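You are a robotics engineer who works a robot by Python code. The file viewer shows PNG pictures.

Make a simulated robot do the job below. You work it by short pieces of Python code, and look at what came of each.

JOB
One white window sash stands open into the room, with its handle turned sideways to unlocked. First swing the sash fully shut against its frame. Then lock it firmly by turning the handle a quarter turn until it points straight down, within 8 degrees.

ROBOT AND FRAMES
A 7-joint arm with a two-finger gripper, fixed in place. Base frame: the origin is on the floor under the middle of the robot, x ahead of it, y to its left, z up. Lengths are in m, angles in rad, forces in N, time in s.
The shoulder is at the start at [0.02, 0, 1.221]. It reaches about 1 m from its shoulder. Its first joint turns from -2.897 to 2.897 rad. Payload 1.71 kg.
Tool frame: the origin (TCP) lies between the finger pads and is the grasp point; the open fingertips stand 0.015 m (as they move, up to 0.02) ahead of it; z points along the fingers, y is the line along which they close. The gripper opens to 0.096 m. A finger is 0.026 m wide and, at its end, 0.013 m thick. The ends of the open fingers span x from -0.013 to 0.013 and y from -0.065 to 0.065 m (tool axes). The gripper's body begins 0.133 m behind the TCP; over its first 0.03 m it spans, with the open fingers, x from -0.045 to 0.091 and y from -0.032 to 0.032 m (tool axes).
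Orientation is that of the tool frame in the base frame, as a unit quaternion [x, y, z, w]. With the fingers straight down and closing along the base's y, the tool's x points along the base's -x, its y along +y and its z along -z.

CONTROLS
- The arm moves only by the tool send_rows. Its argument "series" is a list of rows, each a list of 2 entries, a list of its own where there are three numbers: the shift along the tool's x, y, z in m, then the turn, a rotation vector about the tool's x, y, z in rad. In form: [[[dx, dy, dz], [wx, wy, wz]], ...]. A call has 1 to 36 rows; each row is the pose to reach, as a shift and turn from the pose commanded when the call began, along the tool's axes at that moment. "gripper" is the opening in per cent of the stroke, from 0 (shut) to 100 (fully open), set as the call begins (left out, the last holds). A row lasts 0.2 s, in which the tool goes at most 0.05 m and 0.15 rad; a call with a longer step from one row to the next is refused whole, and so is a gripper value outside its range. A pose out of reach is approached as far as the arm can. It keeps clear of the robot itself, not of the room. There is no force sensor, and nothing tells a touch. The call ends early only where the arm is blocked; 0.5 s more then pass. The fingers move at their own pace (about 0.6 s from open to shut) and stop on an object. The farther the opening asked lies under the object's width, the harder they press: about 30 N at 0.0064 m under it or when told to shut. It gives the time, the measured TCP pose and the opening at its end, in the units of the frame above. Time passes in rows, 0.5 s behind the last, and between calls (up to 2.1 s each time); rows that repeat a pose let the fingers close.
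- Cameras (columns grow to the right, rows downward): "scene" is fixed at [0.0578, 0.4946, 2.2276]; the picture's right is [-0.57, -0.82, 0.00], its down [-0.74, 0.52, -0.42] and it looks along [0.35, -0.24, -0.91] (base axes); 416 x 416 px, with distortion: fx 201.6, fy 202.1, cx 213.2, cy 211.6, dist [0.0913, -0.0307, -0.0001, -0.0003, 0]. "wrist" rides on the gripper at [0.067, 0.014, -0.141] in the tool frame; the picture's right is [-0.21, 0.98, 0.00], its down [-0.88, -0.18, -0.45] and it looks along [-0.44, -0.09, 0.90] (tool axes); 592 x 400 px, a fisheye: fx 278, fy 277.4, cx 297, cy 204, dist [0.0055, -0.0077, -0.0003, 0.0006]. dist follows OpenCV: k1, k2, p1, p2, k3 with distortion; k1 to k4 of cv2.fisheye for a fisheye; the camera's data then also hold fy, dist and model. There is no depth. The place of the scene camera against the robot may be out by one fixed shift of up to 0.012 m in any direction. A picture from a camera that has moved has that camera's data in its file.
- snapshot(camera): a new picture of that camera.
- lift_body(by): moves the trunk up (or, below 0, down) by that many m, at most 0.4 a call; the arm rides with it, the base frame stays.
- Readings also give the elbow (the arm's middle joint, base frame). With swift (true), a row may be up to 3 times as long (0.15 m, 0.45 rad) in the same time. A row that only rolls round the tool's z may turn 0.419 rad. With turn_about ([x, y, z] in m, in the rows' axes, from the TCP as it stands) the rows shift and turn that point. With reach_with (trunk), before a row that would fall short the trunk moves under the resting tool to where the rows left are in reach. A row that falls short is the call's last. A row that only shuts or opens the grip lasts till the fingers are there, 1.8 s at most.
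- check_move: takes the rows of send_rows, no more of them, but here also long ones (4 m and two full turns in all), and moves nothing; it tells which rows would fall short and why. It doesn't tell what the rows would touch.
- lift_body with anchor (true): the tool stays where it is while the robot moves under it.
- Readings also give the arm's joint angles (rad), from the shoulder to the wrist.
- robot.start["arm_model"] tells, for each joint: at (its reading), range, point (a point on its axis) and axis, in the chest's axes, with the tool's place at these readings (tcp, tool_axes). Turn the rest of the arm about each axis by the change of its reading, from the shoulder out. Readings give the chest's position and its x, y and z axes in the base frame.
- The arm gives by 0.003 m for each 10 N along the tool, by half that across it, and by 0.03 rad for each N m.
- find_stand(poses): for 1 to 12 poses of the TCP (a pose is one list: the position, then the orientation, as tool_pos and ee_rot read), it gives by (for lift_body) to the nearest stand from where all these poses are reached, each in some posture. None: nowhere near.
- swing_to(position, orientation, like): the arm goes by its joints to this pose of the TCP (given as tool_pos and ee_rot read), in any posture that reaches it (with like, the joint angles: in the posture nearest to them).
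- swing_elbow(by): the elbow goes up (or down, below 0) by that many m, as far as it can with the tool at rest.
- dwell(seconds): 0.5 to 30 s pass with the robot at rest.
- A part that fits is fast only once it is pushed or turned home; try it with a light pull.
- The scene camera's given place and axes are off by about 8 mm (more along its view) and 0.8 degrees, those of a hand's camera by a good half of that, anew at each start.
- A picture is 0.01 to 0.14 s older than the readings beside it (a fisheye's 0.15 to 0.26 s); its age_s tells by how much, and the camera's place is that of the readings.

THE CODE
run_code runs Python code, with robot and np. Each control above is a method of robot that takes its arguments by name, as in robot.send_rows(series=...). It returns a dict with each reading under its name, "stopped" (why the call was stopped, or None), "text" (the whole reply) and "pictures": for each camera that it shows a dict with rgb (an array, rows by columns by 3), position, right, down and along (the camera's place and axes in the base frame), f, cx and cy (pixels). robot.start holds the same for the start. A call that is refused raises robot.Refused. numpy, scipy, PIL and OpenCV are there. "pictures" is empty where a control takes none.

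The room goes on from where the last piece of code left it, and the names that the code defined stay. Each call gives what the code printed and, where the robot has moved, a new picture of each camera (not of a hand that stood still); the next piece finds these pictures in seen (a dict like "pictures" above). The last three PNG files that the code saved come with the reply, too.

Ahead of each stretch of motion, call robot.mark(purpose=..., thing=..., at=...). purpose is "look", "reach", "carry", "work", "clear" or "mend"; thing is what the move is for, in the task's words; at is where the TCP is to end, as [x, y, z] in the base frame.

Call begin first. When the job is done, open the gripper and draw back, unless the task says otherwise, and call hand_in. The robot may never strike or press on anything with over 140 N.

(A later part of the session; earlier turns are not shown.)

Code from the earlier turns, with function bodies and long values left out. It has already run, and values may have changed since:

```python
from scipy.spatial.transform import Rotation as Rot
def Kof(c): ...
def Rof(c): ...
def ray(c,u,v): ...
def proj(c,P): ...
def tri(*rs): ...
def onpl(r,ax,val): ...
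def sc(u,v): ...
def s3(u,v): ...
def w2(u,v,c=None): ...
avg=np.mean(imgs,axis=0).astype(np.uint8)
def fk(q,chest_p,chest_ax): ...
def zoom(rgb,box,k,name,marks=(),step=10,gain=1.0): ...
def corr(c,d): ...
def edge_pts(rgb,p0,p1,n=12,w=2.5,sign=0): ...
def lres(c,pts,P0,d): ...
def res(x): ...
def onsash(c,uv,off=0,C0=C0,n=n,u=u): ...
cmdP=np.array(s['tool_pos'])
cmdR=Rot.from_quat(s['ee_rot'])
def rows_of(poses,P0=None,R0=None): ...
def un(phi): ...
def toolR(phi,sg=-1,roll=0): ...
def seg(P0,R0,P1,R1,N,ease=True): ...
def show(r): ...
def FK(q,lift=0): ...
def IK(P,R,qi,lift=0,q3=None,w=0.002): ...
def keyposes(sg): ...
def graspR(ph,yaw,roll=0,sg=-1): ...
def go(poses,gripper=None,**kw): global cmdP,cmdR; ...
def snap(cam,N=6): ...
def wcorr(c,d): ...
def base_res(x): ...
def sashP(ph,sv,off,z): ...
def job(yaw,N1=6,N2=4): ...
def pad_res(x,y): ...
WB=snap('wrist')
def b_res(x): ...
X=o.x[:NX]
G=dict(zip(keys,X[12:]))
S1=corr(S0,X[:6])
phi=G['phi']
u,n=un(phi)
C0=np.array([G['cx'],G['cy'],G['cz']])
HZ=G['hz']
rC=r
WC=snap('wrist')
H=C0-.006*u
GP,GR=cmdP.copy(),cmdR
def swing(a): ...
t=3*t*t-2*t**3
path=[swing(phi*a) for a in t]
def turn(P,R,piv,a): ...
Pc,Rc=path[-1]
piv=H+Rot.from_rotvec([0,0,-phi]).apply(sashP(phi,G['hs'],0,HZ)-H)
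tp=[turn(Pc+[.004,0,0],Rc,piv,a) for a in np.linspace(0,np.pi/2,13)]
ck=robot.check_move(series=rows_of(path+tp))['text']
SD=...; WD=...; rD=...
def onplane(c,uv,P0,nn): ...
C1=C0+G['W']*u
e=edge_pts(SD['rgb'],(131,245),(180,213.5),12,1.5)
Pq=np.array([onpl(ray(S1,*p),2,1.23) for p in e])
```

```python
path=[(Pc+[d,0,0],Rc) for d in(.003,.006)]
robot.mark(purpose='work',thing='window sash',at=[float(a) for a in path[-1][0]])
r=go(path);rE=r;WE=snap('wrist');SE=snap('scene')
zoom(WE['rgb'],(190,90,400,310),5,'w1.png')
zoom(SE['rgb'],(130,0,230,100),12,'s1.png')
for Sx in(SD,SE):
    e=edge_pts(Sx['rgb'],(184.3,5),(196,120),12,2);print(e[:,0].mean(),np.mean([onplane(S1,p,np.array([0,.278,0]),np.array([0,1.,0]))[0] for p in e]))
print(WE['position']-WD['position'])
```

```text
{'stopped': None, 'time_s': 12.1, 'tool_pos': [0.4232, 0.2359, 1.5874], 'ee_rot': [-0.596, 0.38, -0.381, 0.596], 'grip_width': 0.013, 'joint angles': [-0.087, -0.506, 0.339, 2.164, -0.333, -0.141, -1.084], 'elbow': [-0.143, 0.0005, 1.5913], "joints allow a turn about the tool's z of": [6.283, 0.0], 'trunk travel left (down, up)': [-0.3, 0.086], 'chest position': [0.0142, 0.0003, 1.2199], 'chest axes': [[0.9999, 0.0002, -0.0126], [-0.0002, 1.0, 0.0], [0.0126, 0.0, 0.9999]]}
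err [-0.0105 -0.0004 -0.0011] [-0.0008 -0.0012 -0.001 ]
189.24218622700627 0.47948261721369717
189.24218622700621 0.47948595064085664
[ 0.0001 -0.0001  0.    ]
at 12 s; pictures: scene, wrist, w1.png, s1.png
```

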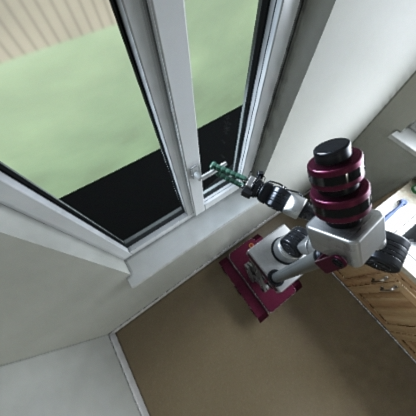

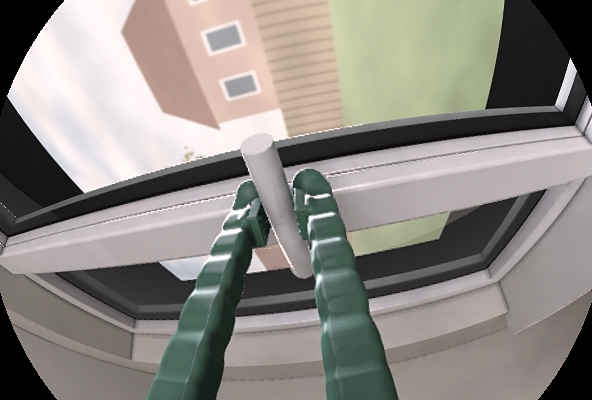

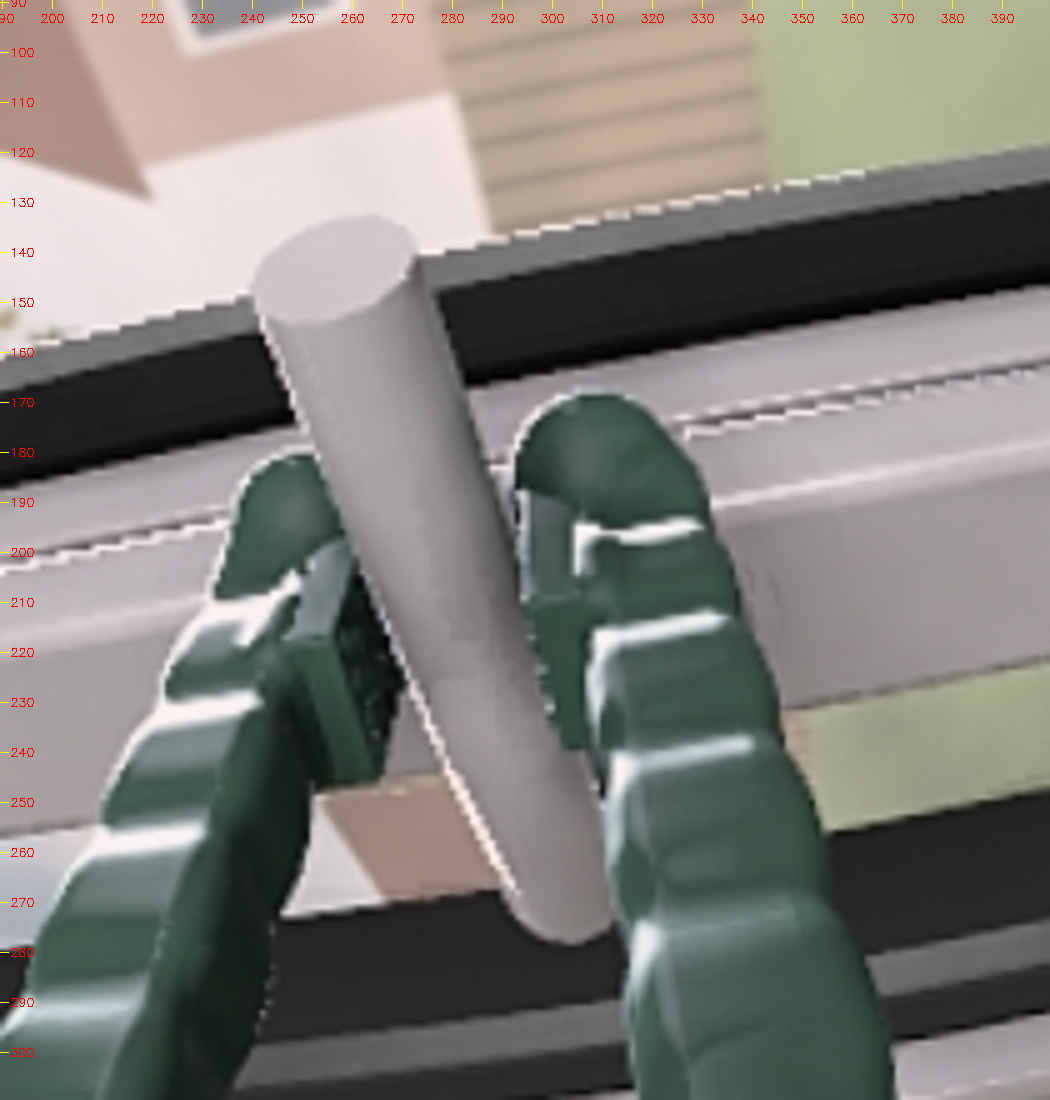

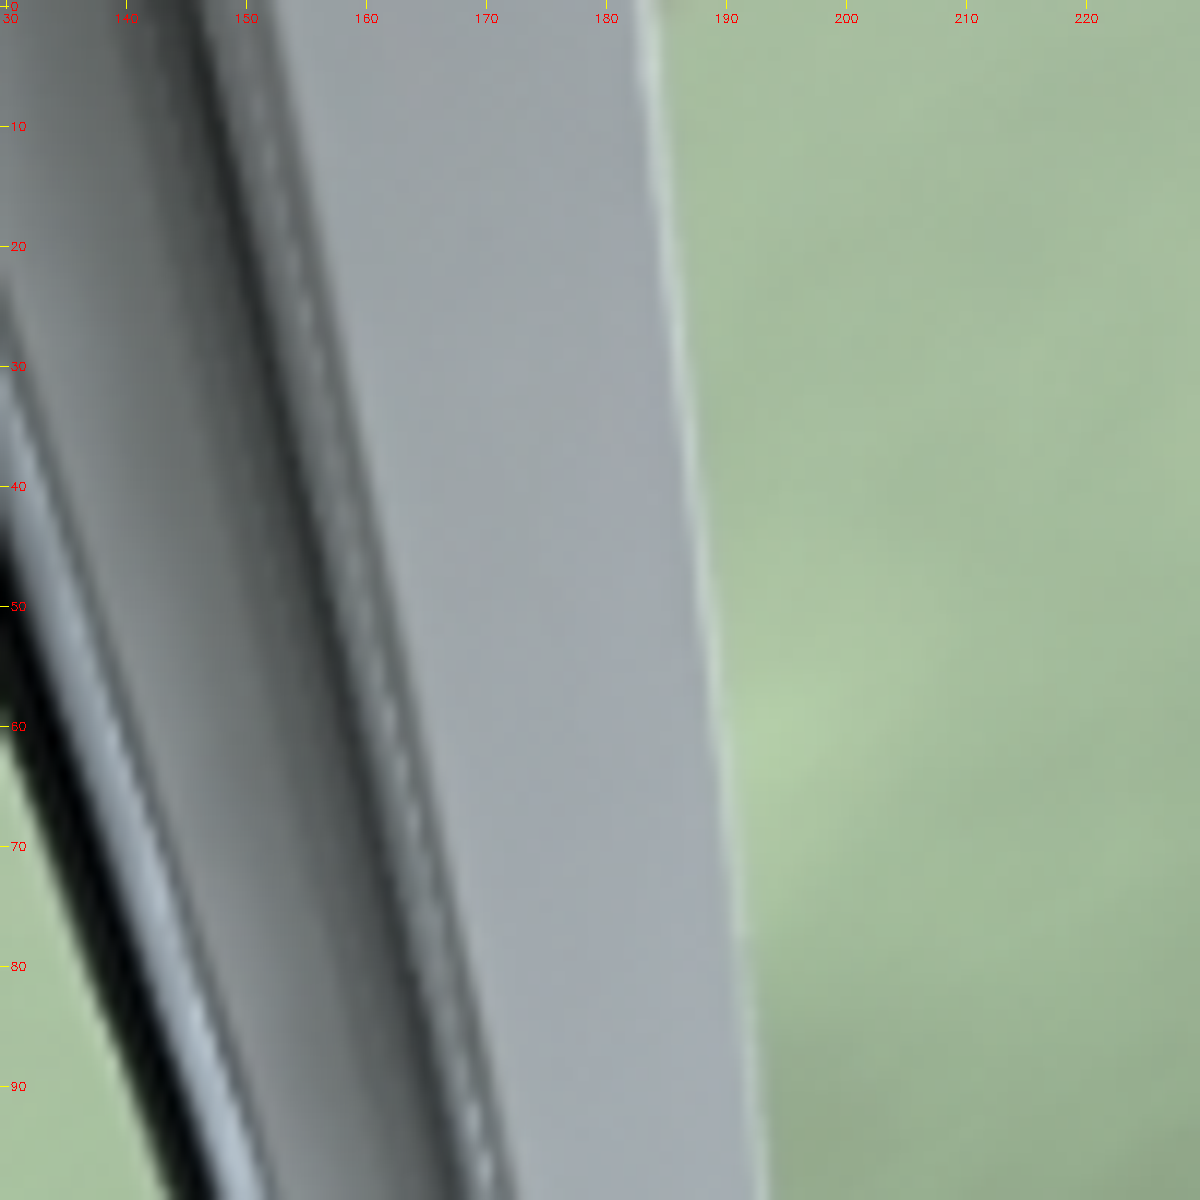

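```python
Pt,Rt=cmdP.copy(),cmdR
piv2=np.array([piv[0],.3120,1.5897])
t=np.arange(1,19)/18;t=.4*t+.6*(3*t*t-2*t**3)
path=[turn(Pt,Rt,piv2,a*np.pi/2) for a in t]
ck=robot.check_move(series=rows_of(path+[(path[-1][0]-.1*path[-1][1].apply([0,0,1]),path[-1][1])]))['text'];print(ck)
if 'every row' in ck:
    robot.mark(purpose='work',thing='window handle',at=[float(a) for a in path[-1][0]])
    r=go(path);rF=r;WF=snap('wrist');SF=snap('scene')
    zoom(WF['rgb'],(190,90,400,310),5,'w1.png')
    zoom(SF['rgb'],(160,140,260,230),12,'s1.png')
```

```text
every row is in reach
{'stopped': None, 'time_s': 16.5, 'tool_pos': [0.4245, 0.3013, 1.5172], 'ee_rot': [0.0, 0.538, -0.01, 0.843], 'grip_width': 0.014, 'joint angles': [-0.405, 0.178, 0.661, 2.199, 0.857, -1.597, -0.745], 'elbow': [0.1037, 0.0604, 1.6114], "joints allow a turn about the tool's z of": [4.189, -2.269], 'trunk travel left (down, up)': [-0.3, 0.086], 'chest position': [-0.0218, -0.0013, 1.2199], 'chest axes': [[0.9998, 0.0001, 0.0175], [-0.0001, 1.0, 0.0021], [-0.0175, -0.0021, 0.9998]]}
err [-0.0092 -0.0119  0.0032] [-0.0108  0.0006 -0.0169]
at 17 s; pictures: scene, wrist, w1.png, s1.png
```

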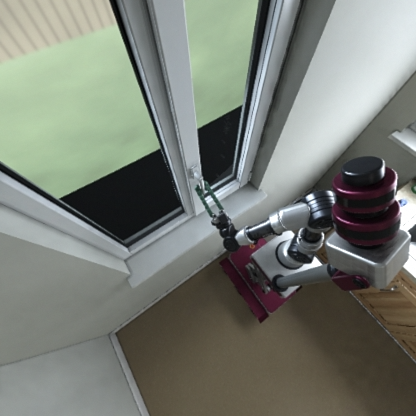

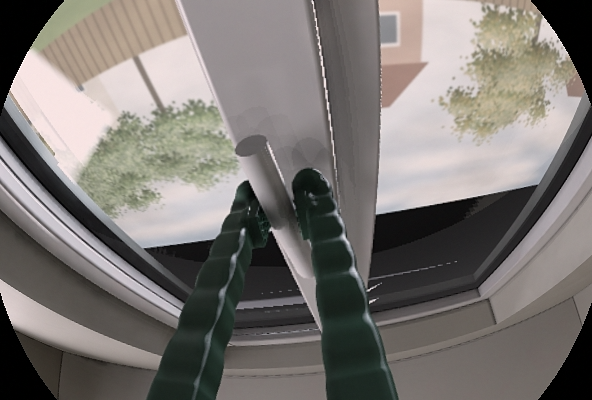

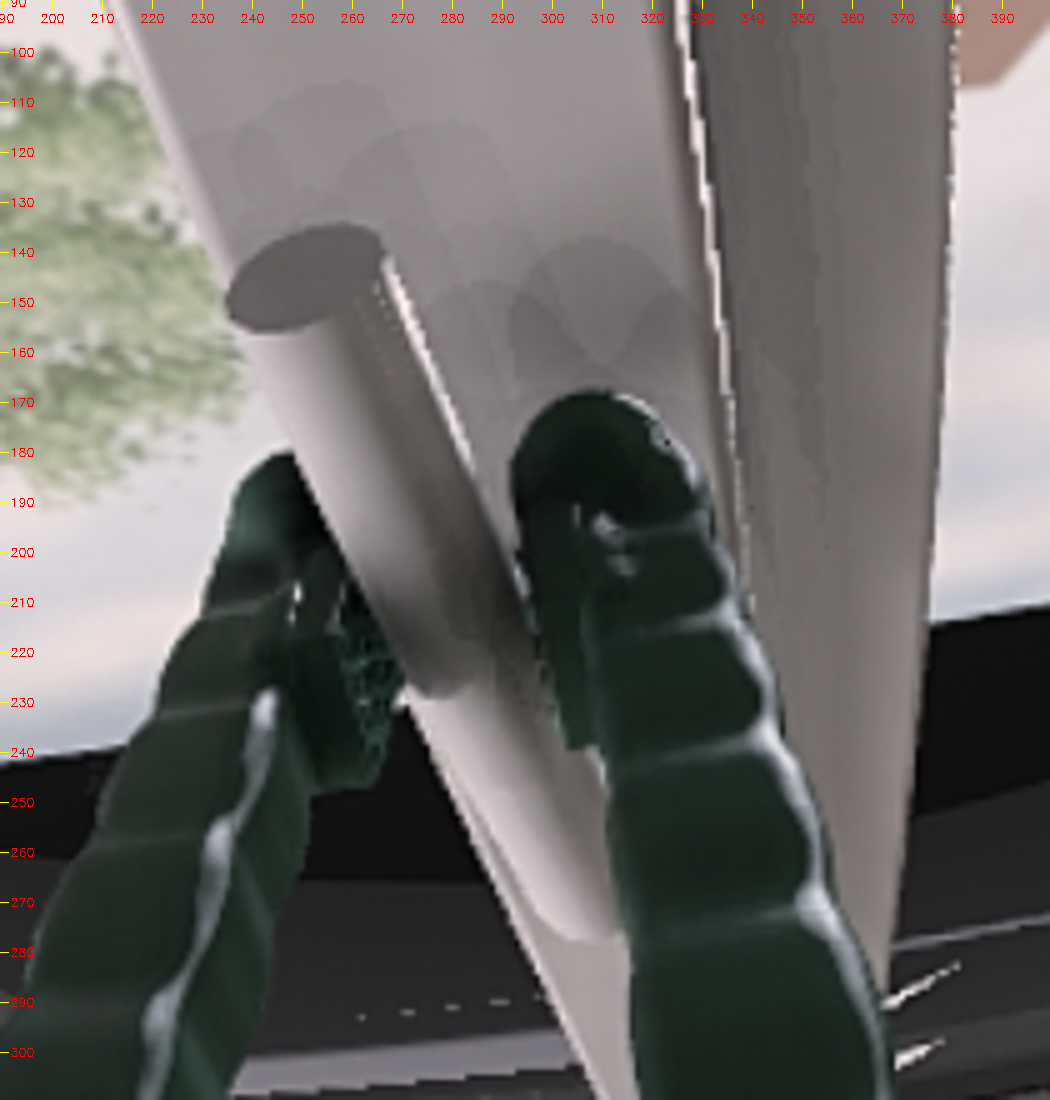

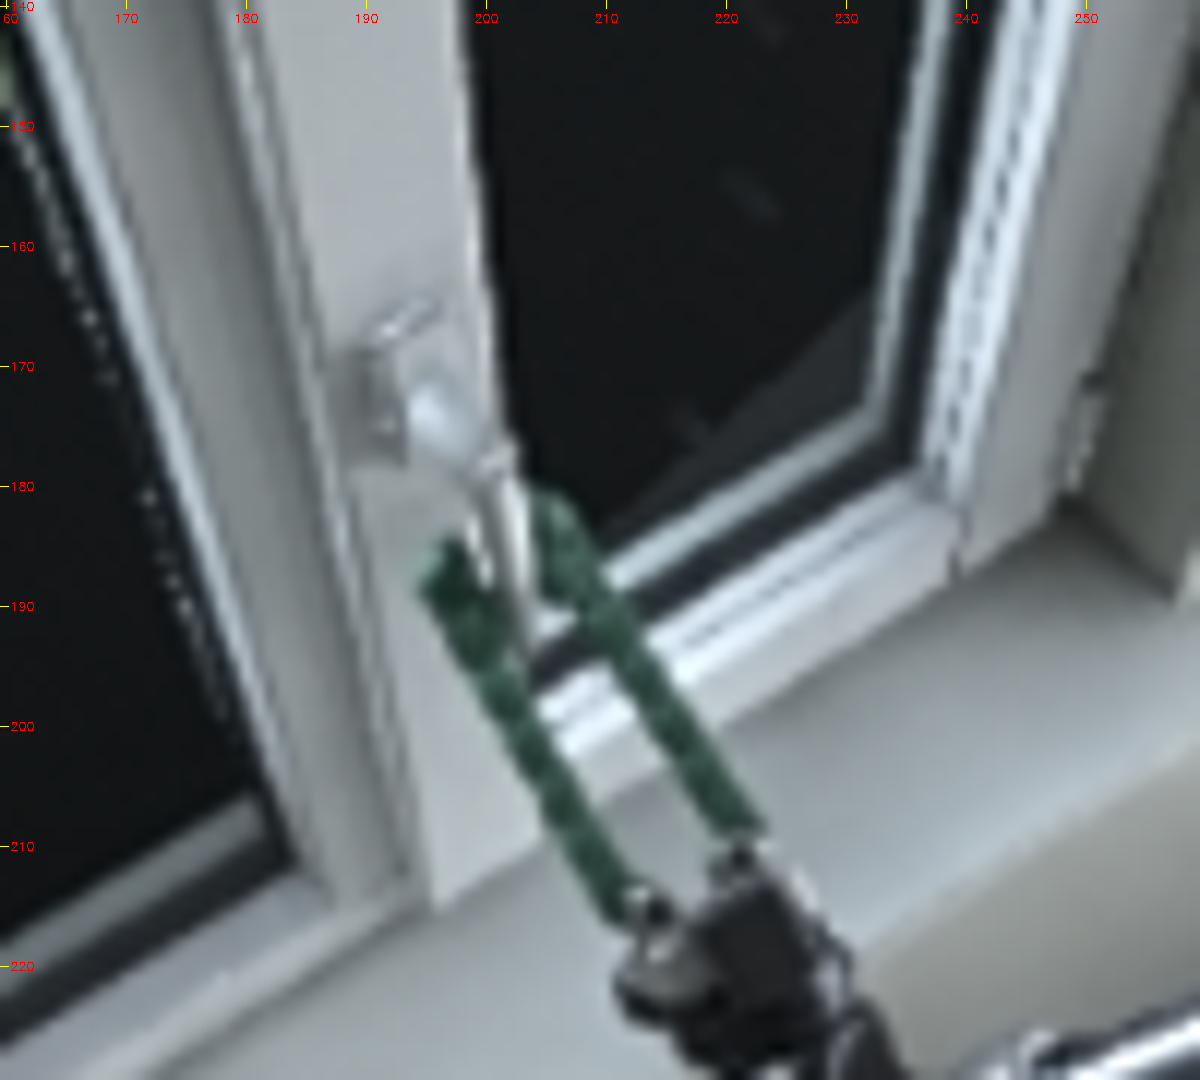

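```python
def lever_angle(Wx,endc,Ls,xl=.4228):
    c=wcorr(Wx,X[6:12]);E=onpl(ray(c,*endc),0,xl);print('end',E,'deg from pivot',np.degrees(np.arctan2(piv2[1]-E[1],piv2[2]-E[2])))
    for k,pts in Ls.items():
        Pq=np.array([onpl(ray(c,*p),0,xl if k.startswith('lev') else .466) for p in pts]);f=np.polyfit(Pq[:,2],Pq[:,1],1);print(k,'deg',round(np.degrees(np.arctan(f[0])),2),'y at pivot',round(np.polyval(f,piv2[2]),4))
LF={'levL':edge_pts(WF['rgb'],(249,180),(268,222),8,2),'levR':edge_pts(WF['rgb'],(270,144),(286,187),6,2.5),'stileL':edge_pts(WF['rgb'],(178,5),(233,141),8,3),'stileR':edge_pts(WF['rgb'],(313,5),(334,160),8,3),'mul':edge_pts(WF['rgb'],(380,10),(375,200),8,3)}
lever_angle(WF,(250.8,145.3),LF)
zoom(WF['rgb'],(160,0,400,310),4,'w1.png',marks=[p for v in LF.values() for p in v],step=20)
print(WF['position'],rF['tool_pos'],cmdP)
e=edge_pts(SF['rgb'],(184.3,5),(196,120),12,2);print(e[:,0].mean())
```

```text
end [0.4228 0.3007 1.4672] deg from pivot 5.2522600633644645
levL deg 1.61 y at pivot 0.2961
levR deg 1.58 y at pivot 0.3115
stileL deg 0.05 y at pivot 0.2804
stileR deg -0.1 y at pivot 0.339
mul deg 0.01 y at pivot 0.3699
[0.3264 0.3168 1.3968] [0.4245, 0.3013, 1.5172] [0.4337 0.3132 1.514 ]
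189.2463314953761
at 17 s; pictures: w1.png
```

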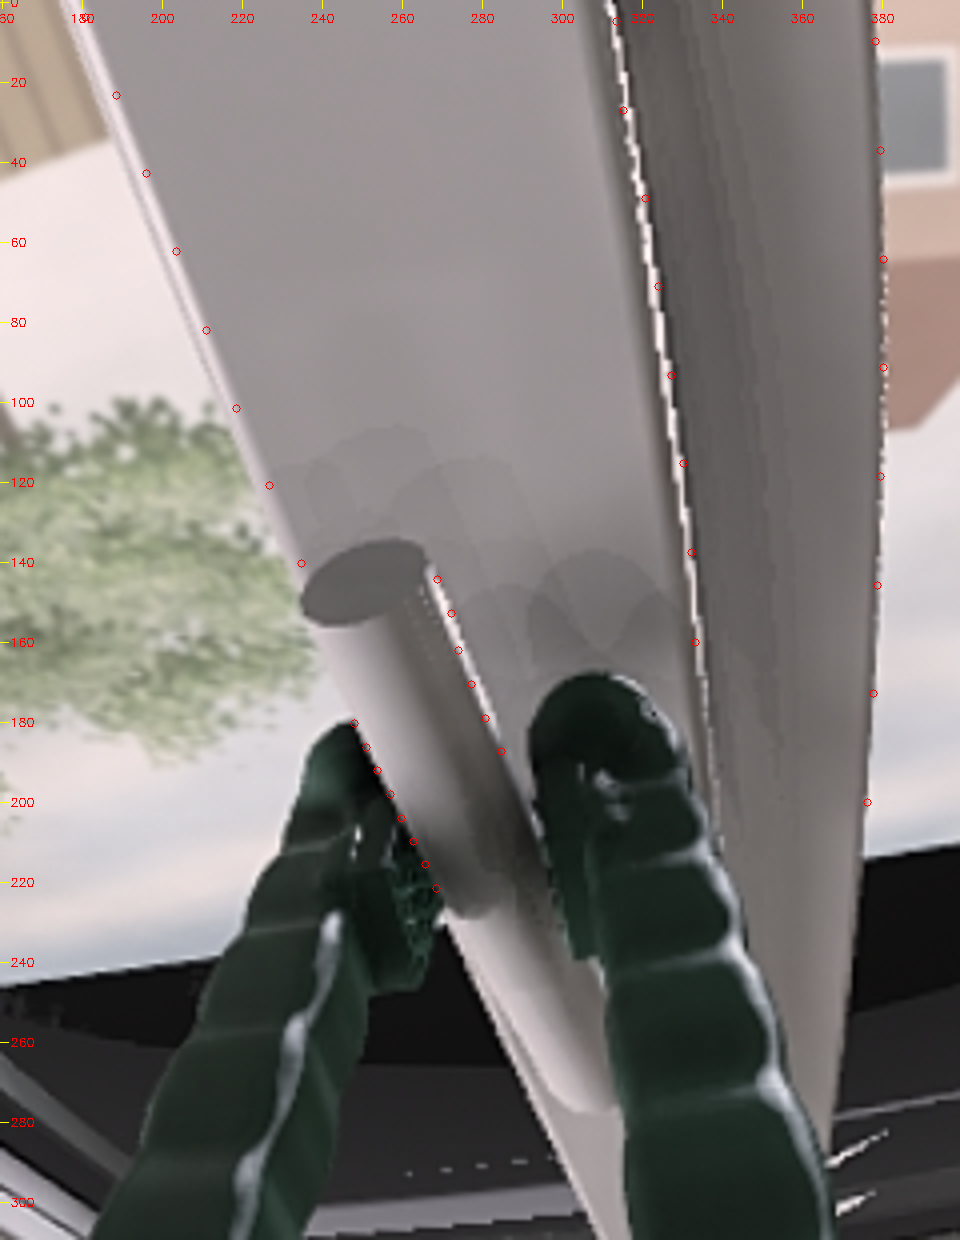

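```python
g=WF['rgb'].astype(float);g2=np.clip((g-100)*2.2,0,255).astype(np.uint8)
e1=edge_pts(WF['rgb'],(249,181),(268,221),8,2);e2=edge_pts(WF['rgb'],(279,243),(292,266),6,1.5)
zoom(g2,(225,125,335,290),8,'w1.png',marks=list(e1)+list(e2))
c=wcorr(WF,X[6:12])
print(np.array([onpl(ray(c,*p),0,.4228) for p in [(235,151)]+list(e1)+list(e2)]))
c=wcorr(WE,X[6:12]);print('before',[onpl(ray(c,*p),0,.4228) for p in[(256.5,143.3),(303,269)]])
```

```text
[[0.4228 0.2932 1.4684]
 [0.4228 0.2933 1.4881]
 [0.4228 0.2934 1.4923]
 [0.4228 0.2934 1.4968]
 [0.4228 0.2937 1.5013]
 [0.4228 0.2938 1.5062]
 [0.4228 0.294  1.5112]
 [0.4228 0.2942 1.5166]
 [0.4228 0.2942 1.5223]
 [0.4228 0.2936 1.5486]
 [0.4228 0.2938 1.5549]
 [0.4228 0.2941 1.5616]
 [0.4228 0.2964 1.5672]
 [0.4228 0.2969 1.5747]
 [0.4228 0.2972 1.5828]]
before [array([0.4228, 0.186 , 1.5868]), array([0.4228, 0.3128, 1.5884])]
at 17 s; pictures: w1.png
```

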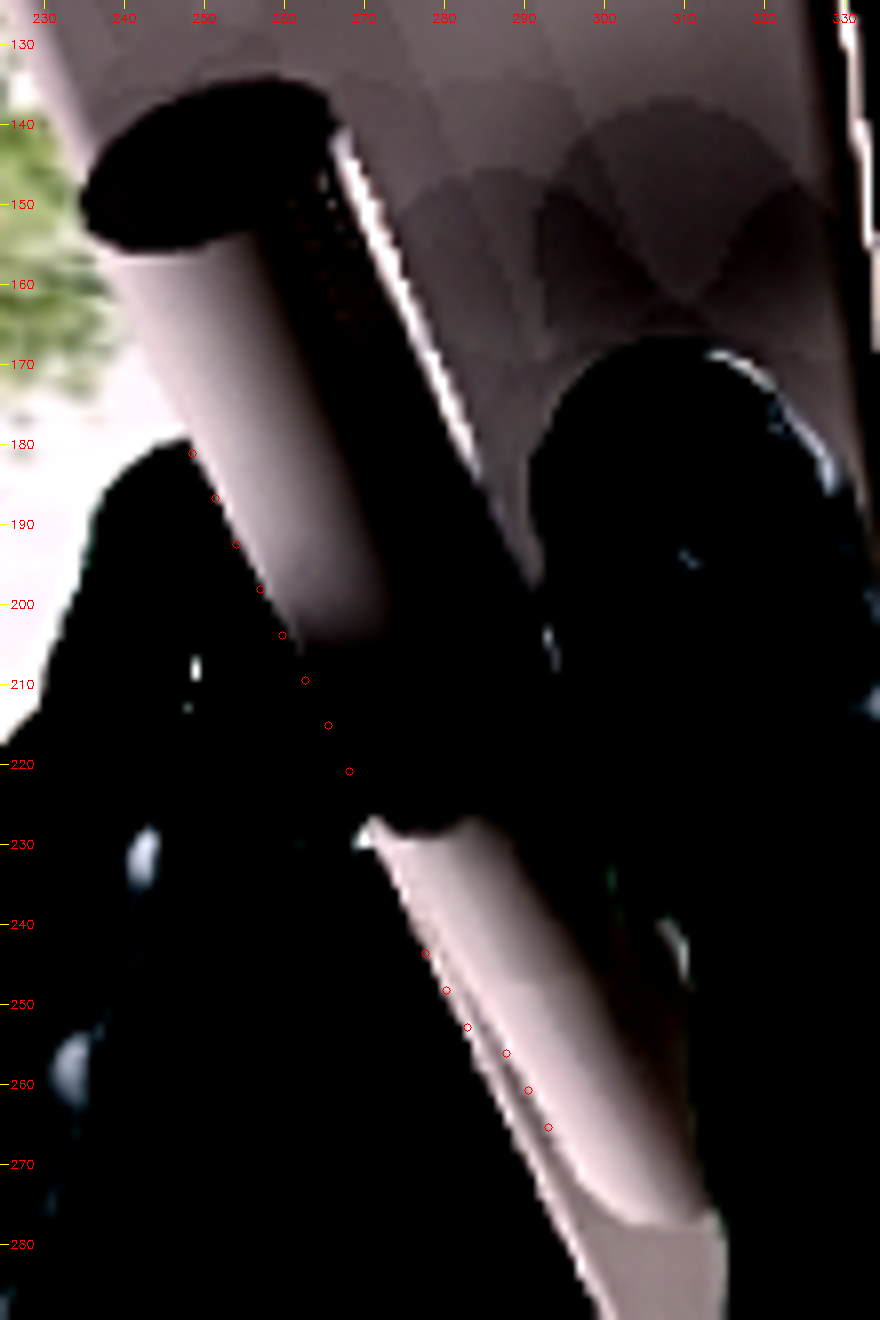

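```python
Pu=np.array([.4245,.3035,1.5165])
robot.mark(purpose='clear',thing='window handle',at=[float(a) for a in Pu])
r=go(seg(cmdP,cmdR,Pu,cmdR,4));rG=r;WG=snap('wrist');SG=snap('scene')
def left_edge(Wx,segs):
    c=wcorr(Wx,X[6:12]);pts=np.vstack([edge_pts(Wx['rgb'],*a) for a in segs]);Pq=np.array([onpl(ray(c,*p),0,.4228) for p in pts]);f=np.polyfit(Pq[:,2],Pq[:,1],1);print(Pq[[0,-1]],np.degrees(np.arctan(f[0])));return pts
pts=left_edge(WG,[((249,181),(268,221),8,3)])
zoom(WG['rgb'],(190,90,400,310),5,'w1.png',marks=list(pts))
```

```text
{'stopped': None, 'time_s': 17.6, 'tool_pos': [0.4245, 0.3014, 1.5172], 'ee_rot': [-0.003, 0.541, -0.008, 0.841], 'grip_width': 0.014, 'joint angles': [-0.41, 0.14, 0.672, 2.229, 0.876, -1.592, -0.742], 'elbow': [0.0899, 0.0571, 1.6169], "joints allow a turn about the tool's z of": [4.014, -2.269], 'trunk travel left (down, up)': [-0.3, 0.086], 'chest position': [-0.0096, 0.0005, 1.2201], 'chest axes': [[1.0, 0.0005, 0.0074], [-0.0005, 1.0, -0.0002], [-0.0074, 0.0002, 1.0]]}
err [ 0.     -0.0021  0.0007] [-0.0137  0.0079 -0.0103]
[[0.4228 0.2929 1.4887]
 [0.4228 0.2938 1.5228]] 1.7493912715998081
at 18 s; pictures: scene, wrist, w1.png
```

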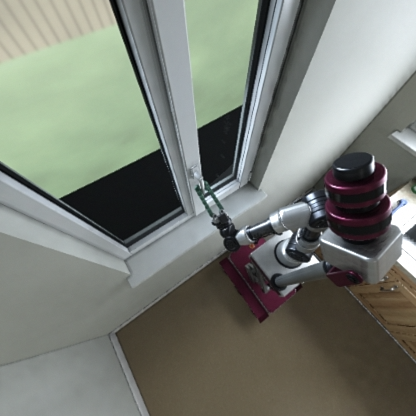

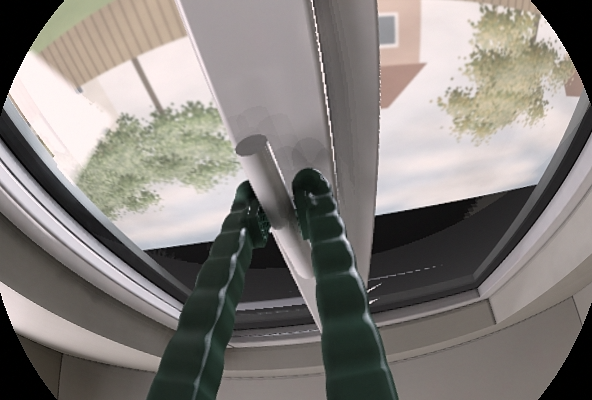

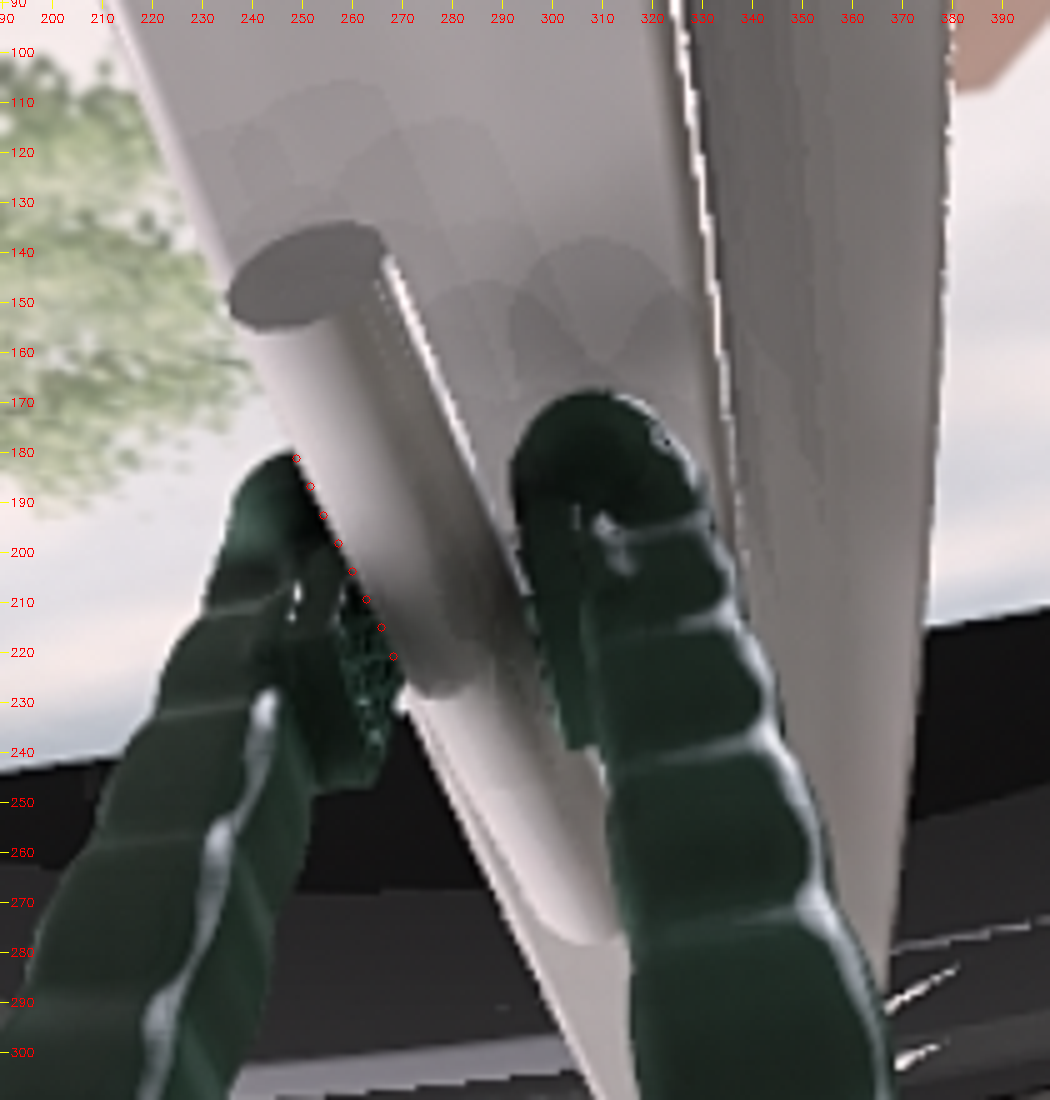

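```python
d=cmdR.apply([0,0,1])
path=[(cmdP-a*d,cmdR) for a in(.004,.014,.032,.056,.080,.100,.112,.116)]
ck=robot.check_move(series=rows_of(path))['text'];print(ck)
if 'every row' in ck:
    robot.mark(purpose='clear',thing='window handle',at=[float(a) for a in path[-1][0]])
    r=go(path,gripper=100);rH=r;WH=snap('wrist');SH=snap('scene')
    zoom(WH['rgb'],(210,60,390,260),6,'w1.png')
    zoom(SH['rgb'],(160,140,260,230),12,'s1.png')
    e=edge_pts(SH['rgb'],(184.3,5),(196,120),12,2);print(e[:,0].mean())
```

```text
every row is in reach
{'stopped': None, 'time_s': 20.4, 'tool_pos': [0.3179, 0.3029, 1.4675], 'ee_rot': [-0.002, 0.538, 0.001, 0.843], 'grip_width': 0.0955, 'joint angles': [-0.656, 0.154, 0.834, 2.431, 1.155, -1.974, -0.679], 'elbow': [0.0705, 0.0757, 1.6148], "joints allow a turn about the tool's z of": [3.665, -2.269], 'trunk travel left (down, up)': [-0.3, 0.086], 'chest position': [0.0216, 0.0008, 1.2196], 'chest axes': [[0.9999, -0.0002, -0.0167], [0.0002, 1.0, 0.0], [0.0167, 0.0, 0.9999]]}
err [-0.0014 -0.0006 -0.0001] [-0.0023  0.0006  0.0038]
189.2463314953761
at 20 s; pictures: scene, wrist, w1.png, s1.png
```

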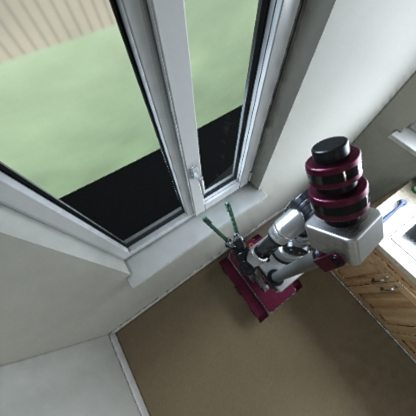

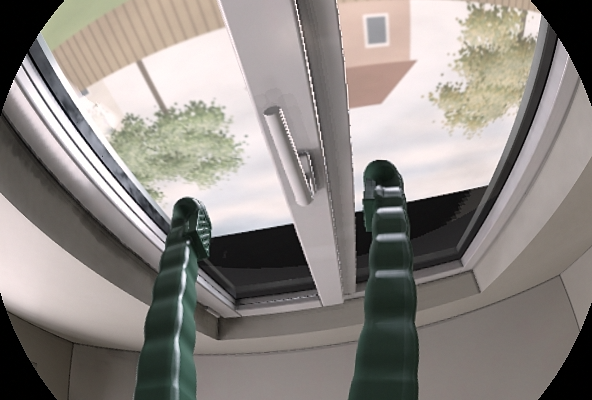

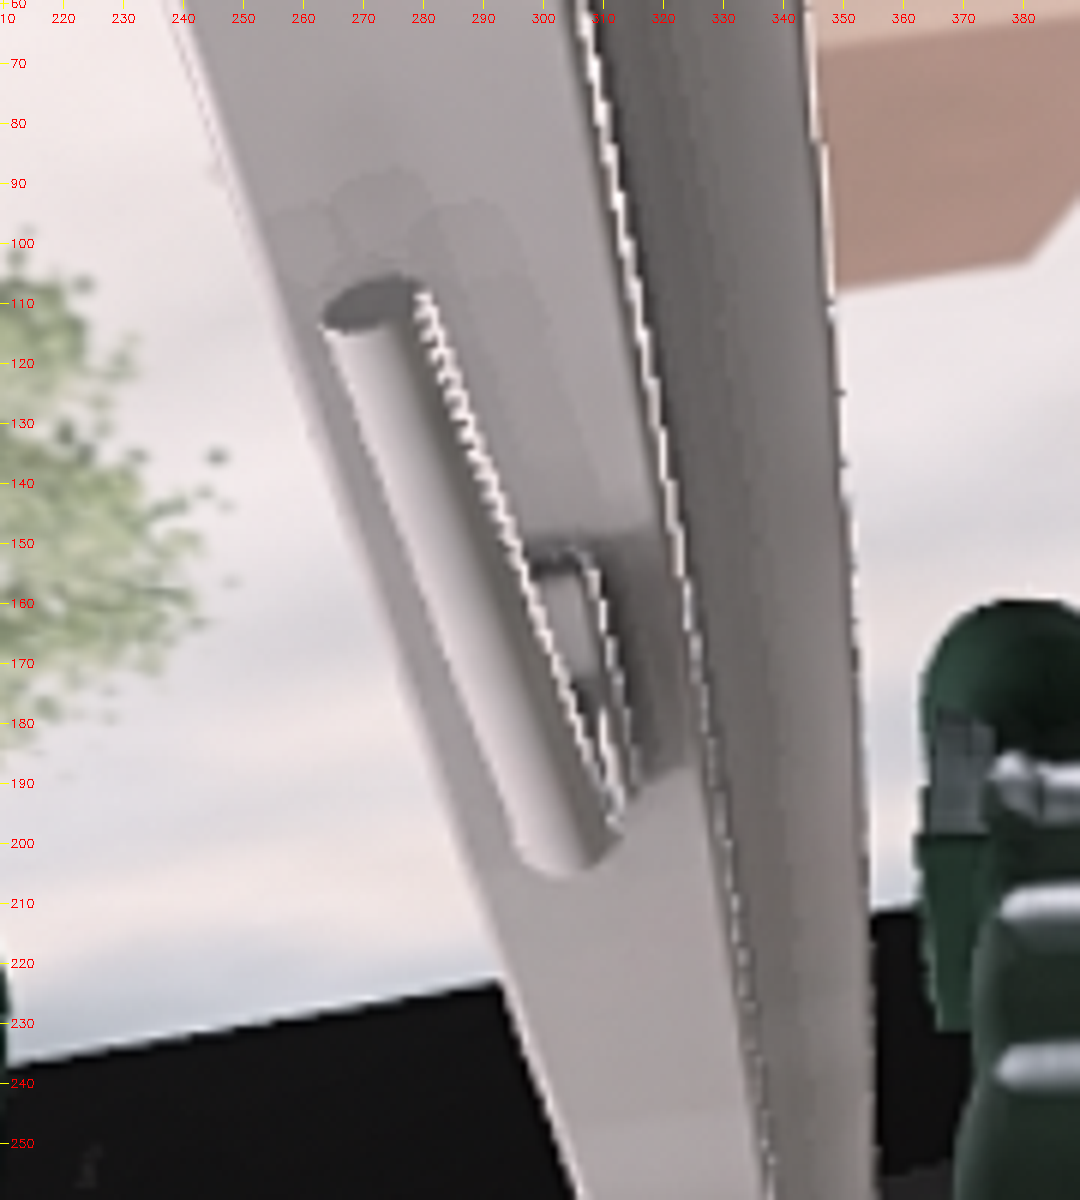

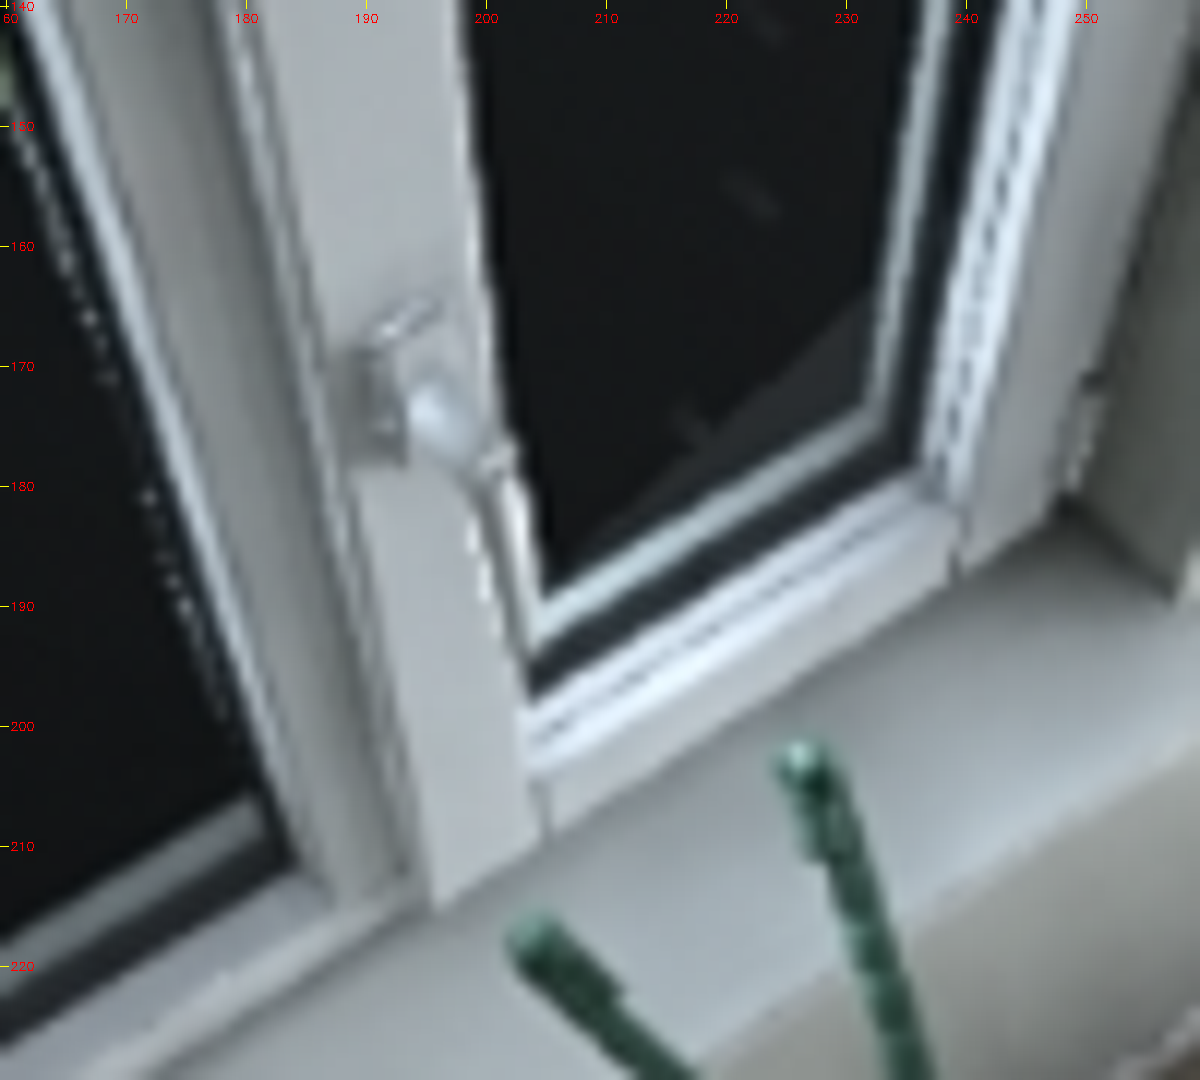

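```python
LH={'levL':edge_pts(WH['rgb'],(265,118),(294,195),12,2,sign=-1),'levR':edge_pts(WH['rgb'],(283,113),(297,149),6,2),'stileL':edge_pts(WH['rgb'],(294,226),(305,256),6,2),'mul':edge_pts(WH['rgb'],(354.5,214),(355,250),6,2)}
lever_angle(WH,(271.3,110.2),LH)
c=wcorr(WH,X[6:12]);a=onpl(ray(c,271.3,110.2),0,.4228);b=onpl(ray(c,302,201.5),0,.4228);print(a,b,np.degrees(np.arctan2(b[1]-a[1],b[2]-a[2])))
```

```text
end [0.4228 0.3008 1.4664] deg from pivot 5.198976165869804
levL deg 2.47 y at pivot 0.2986
levR deg 4.09 y at pivot 0.3179
stileL deg 0.06 y at pivot 0.2776
mul deg 0.08 y at pivot 0.3727
[0.4228 0.3008 1.4664] [0.4228 0.3048 1.5905] 1.868774790816542
at 20 s; pictures: none, as the robot has not moved
```

Request:
hand_in()

```text
Handed in.
```

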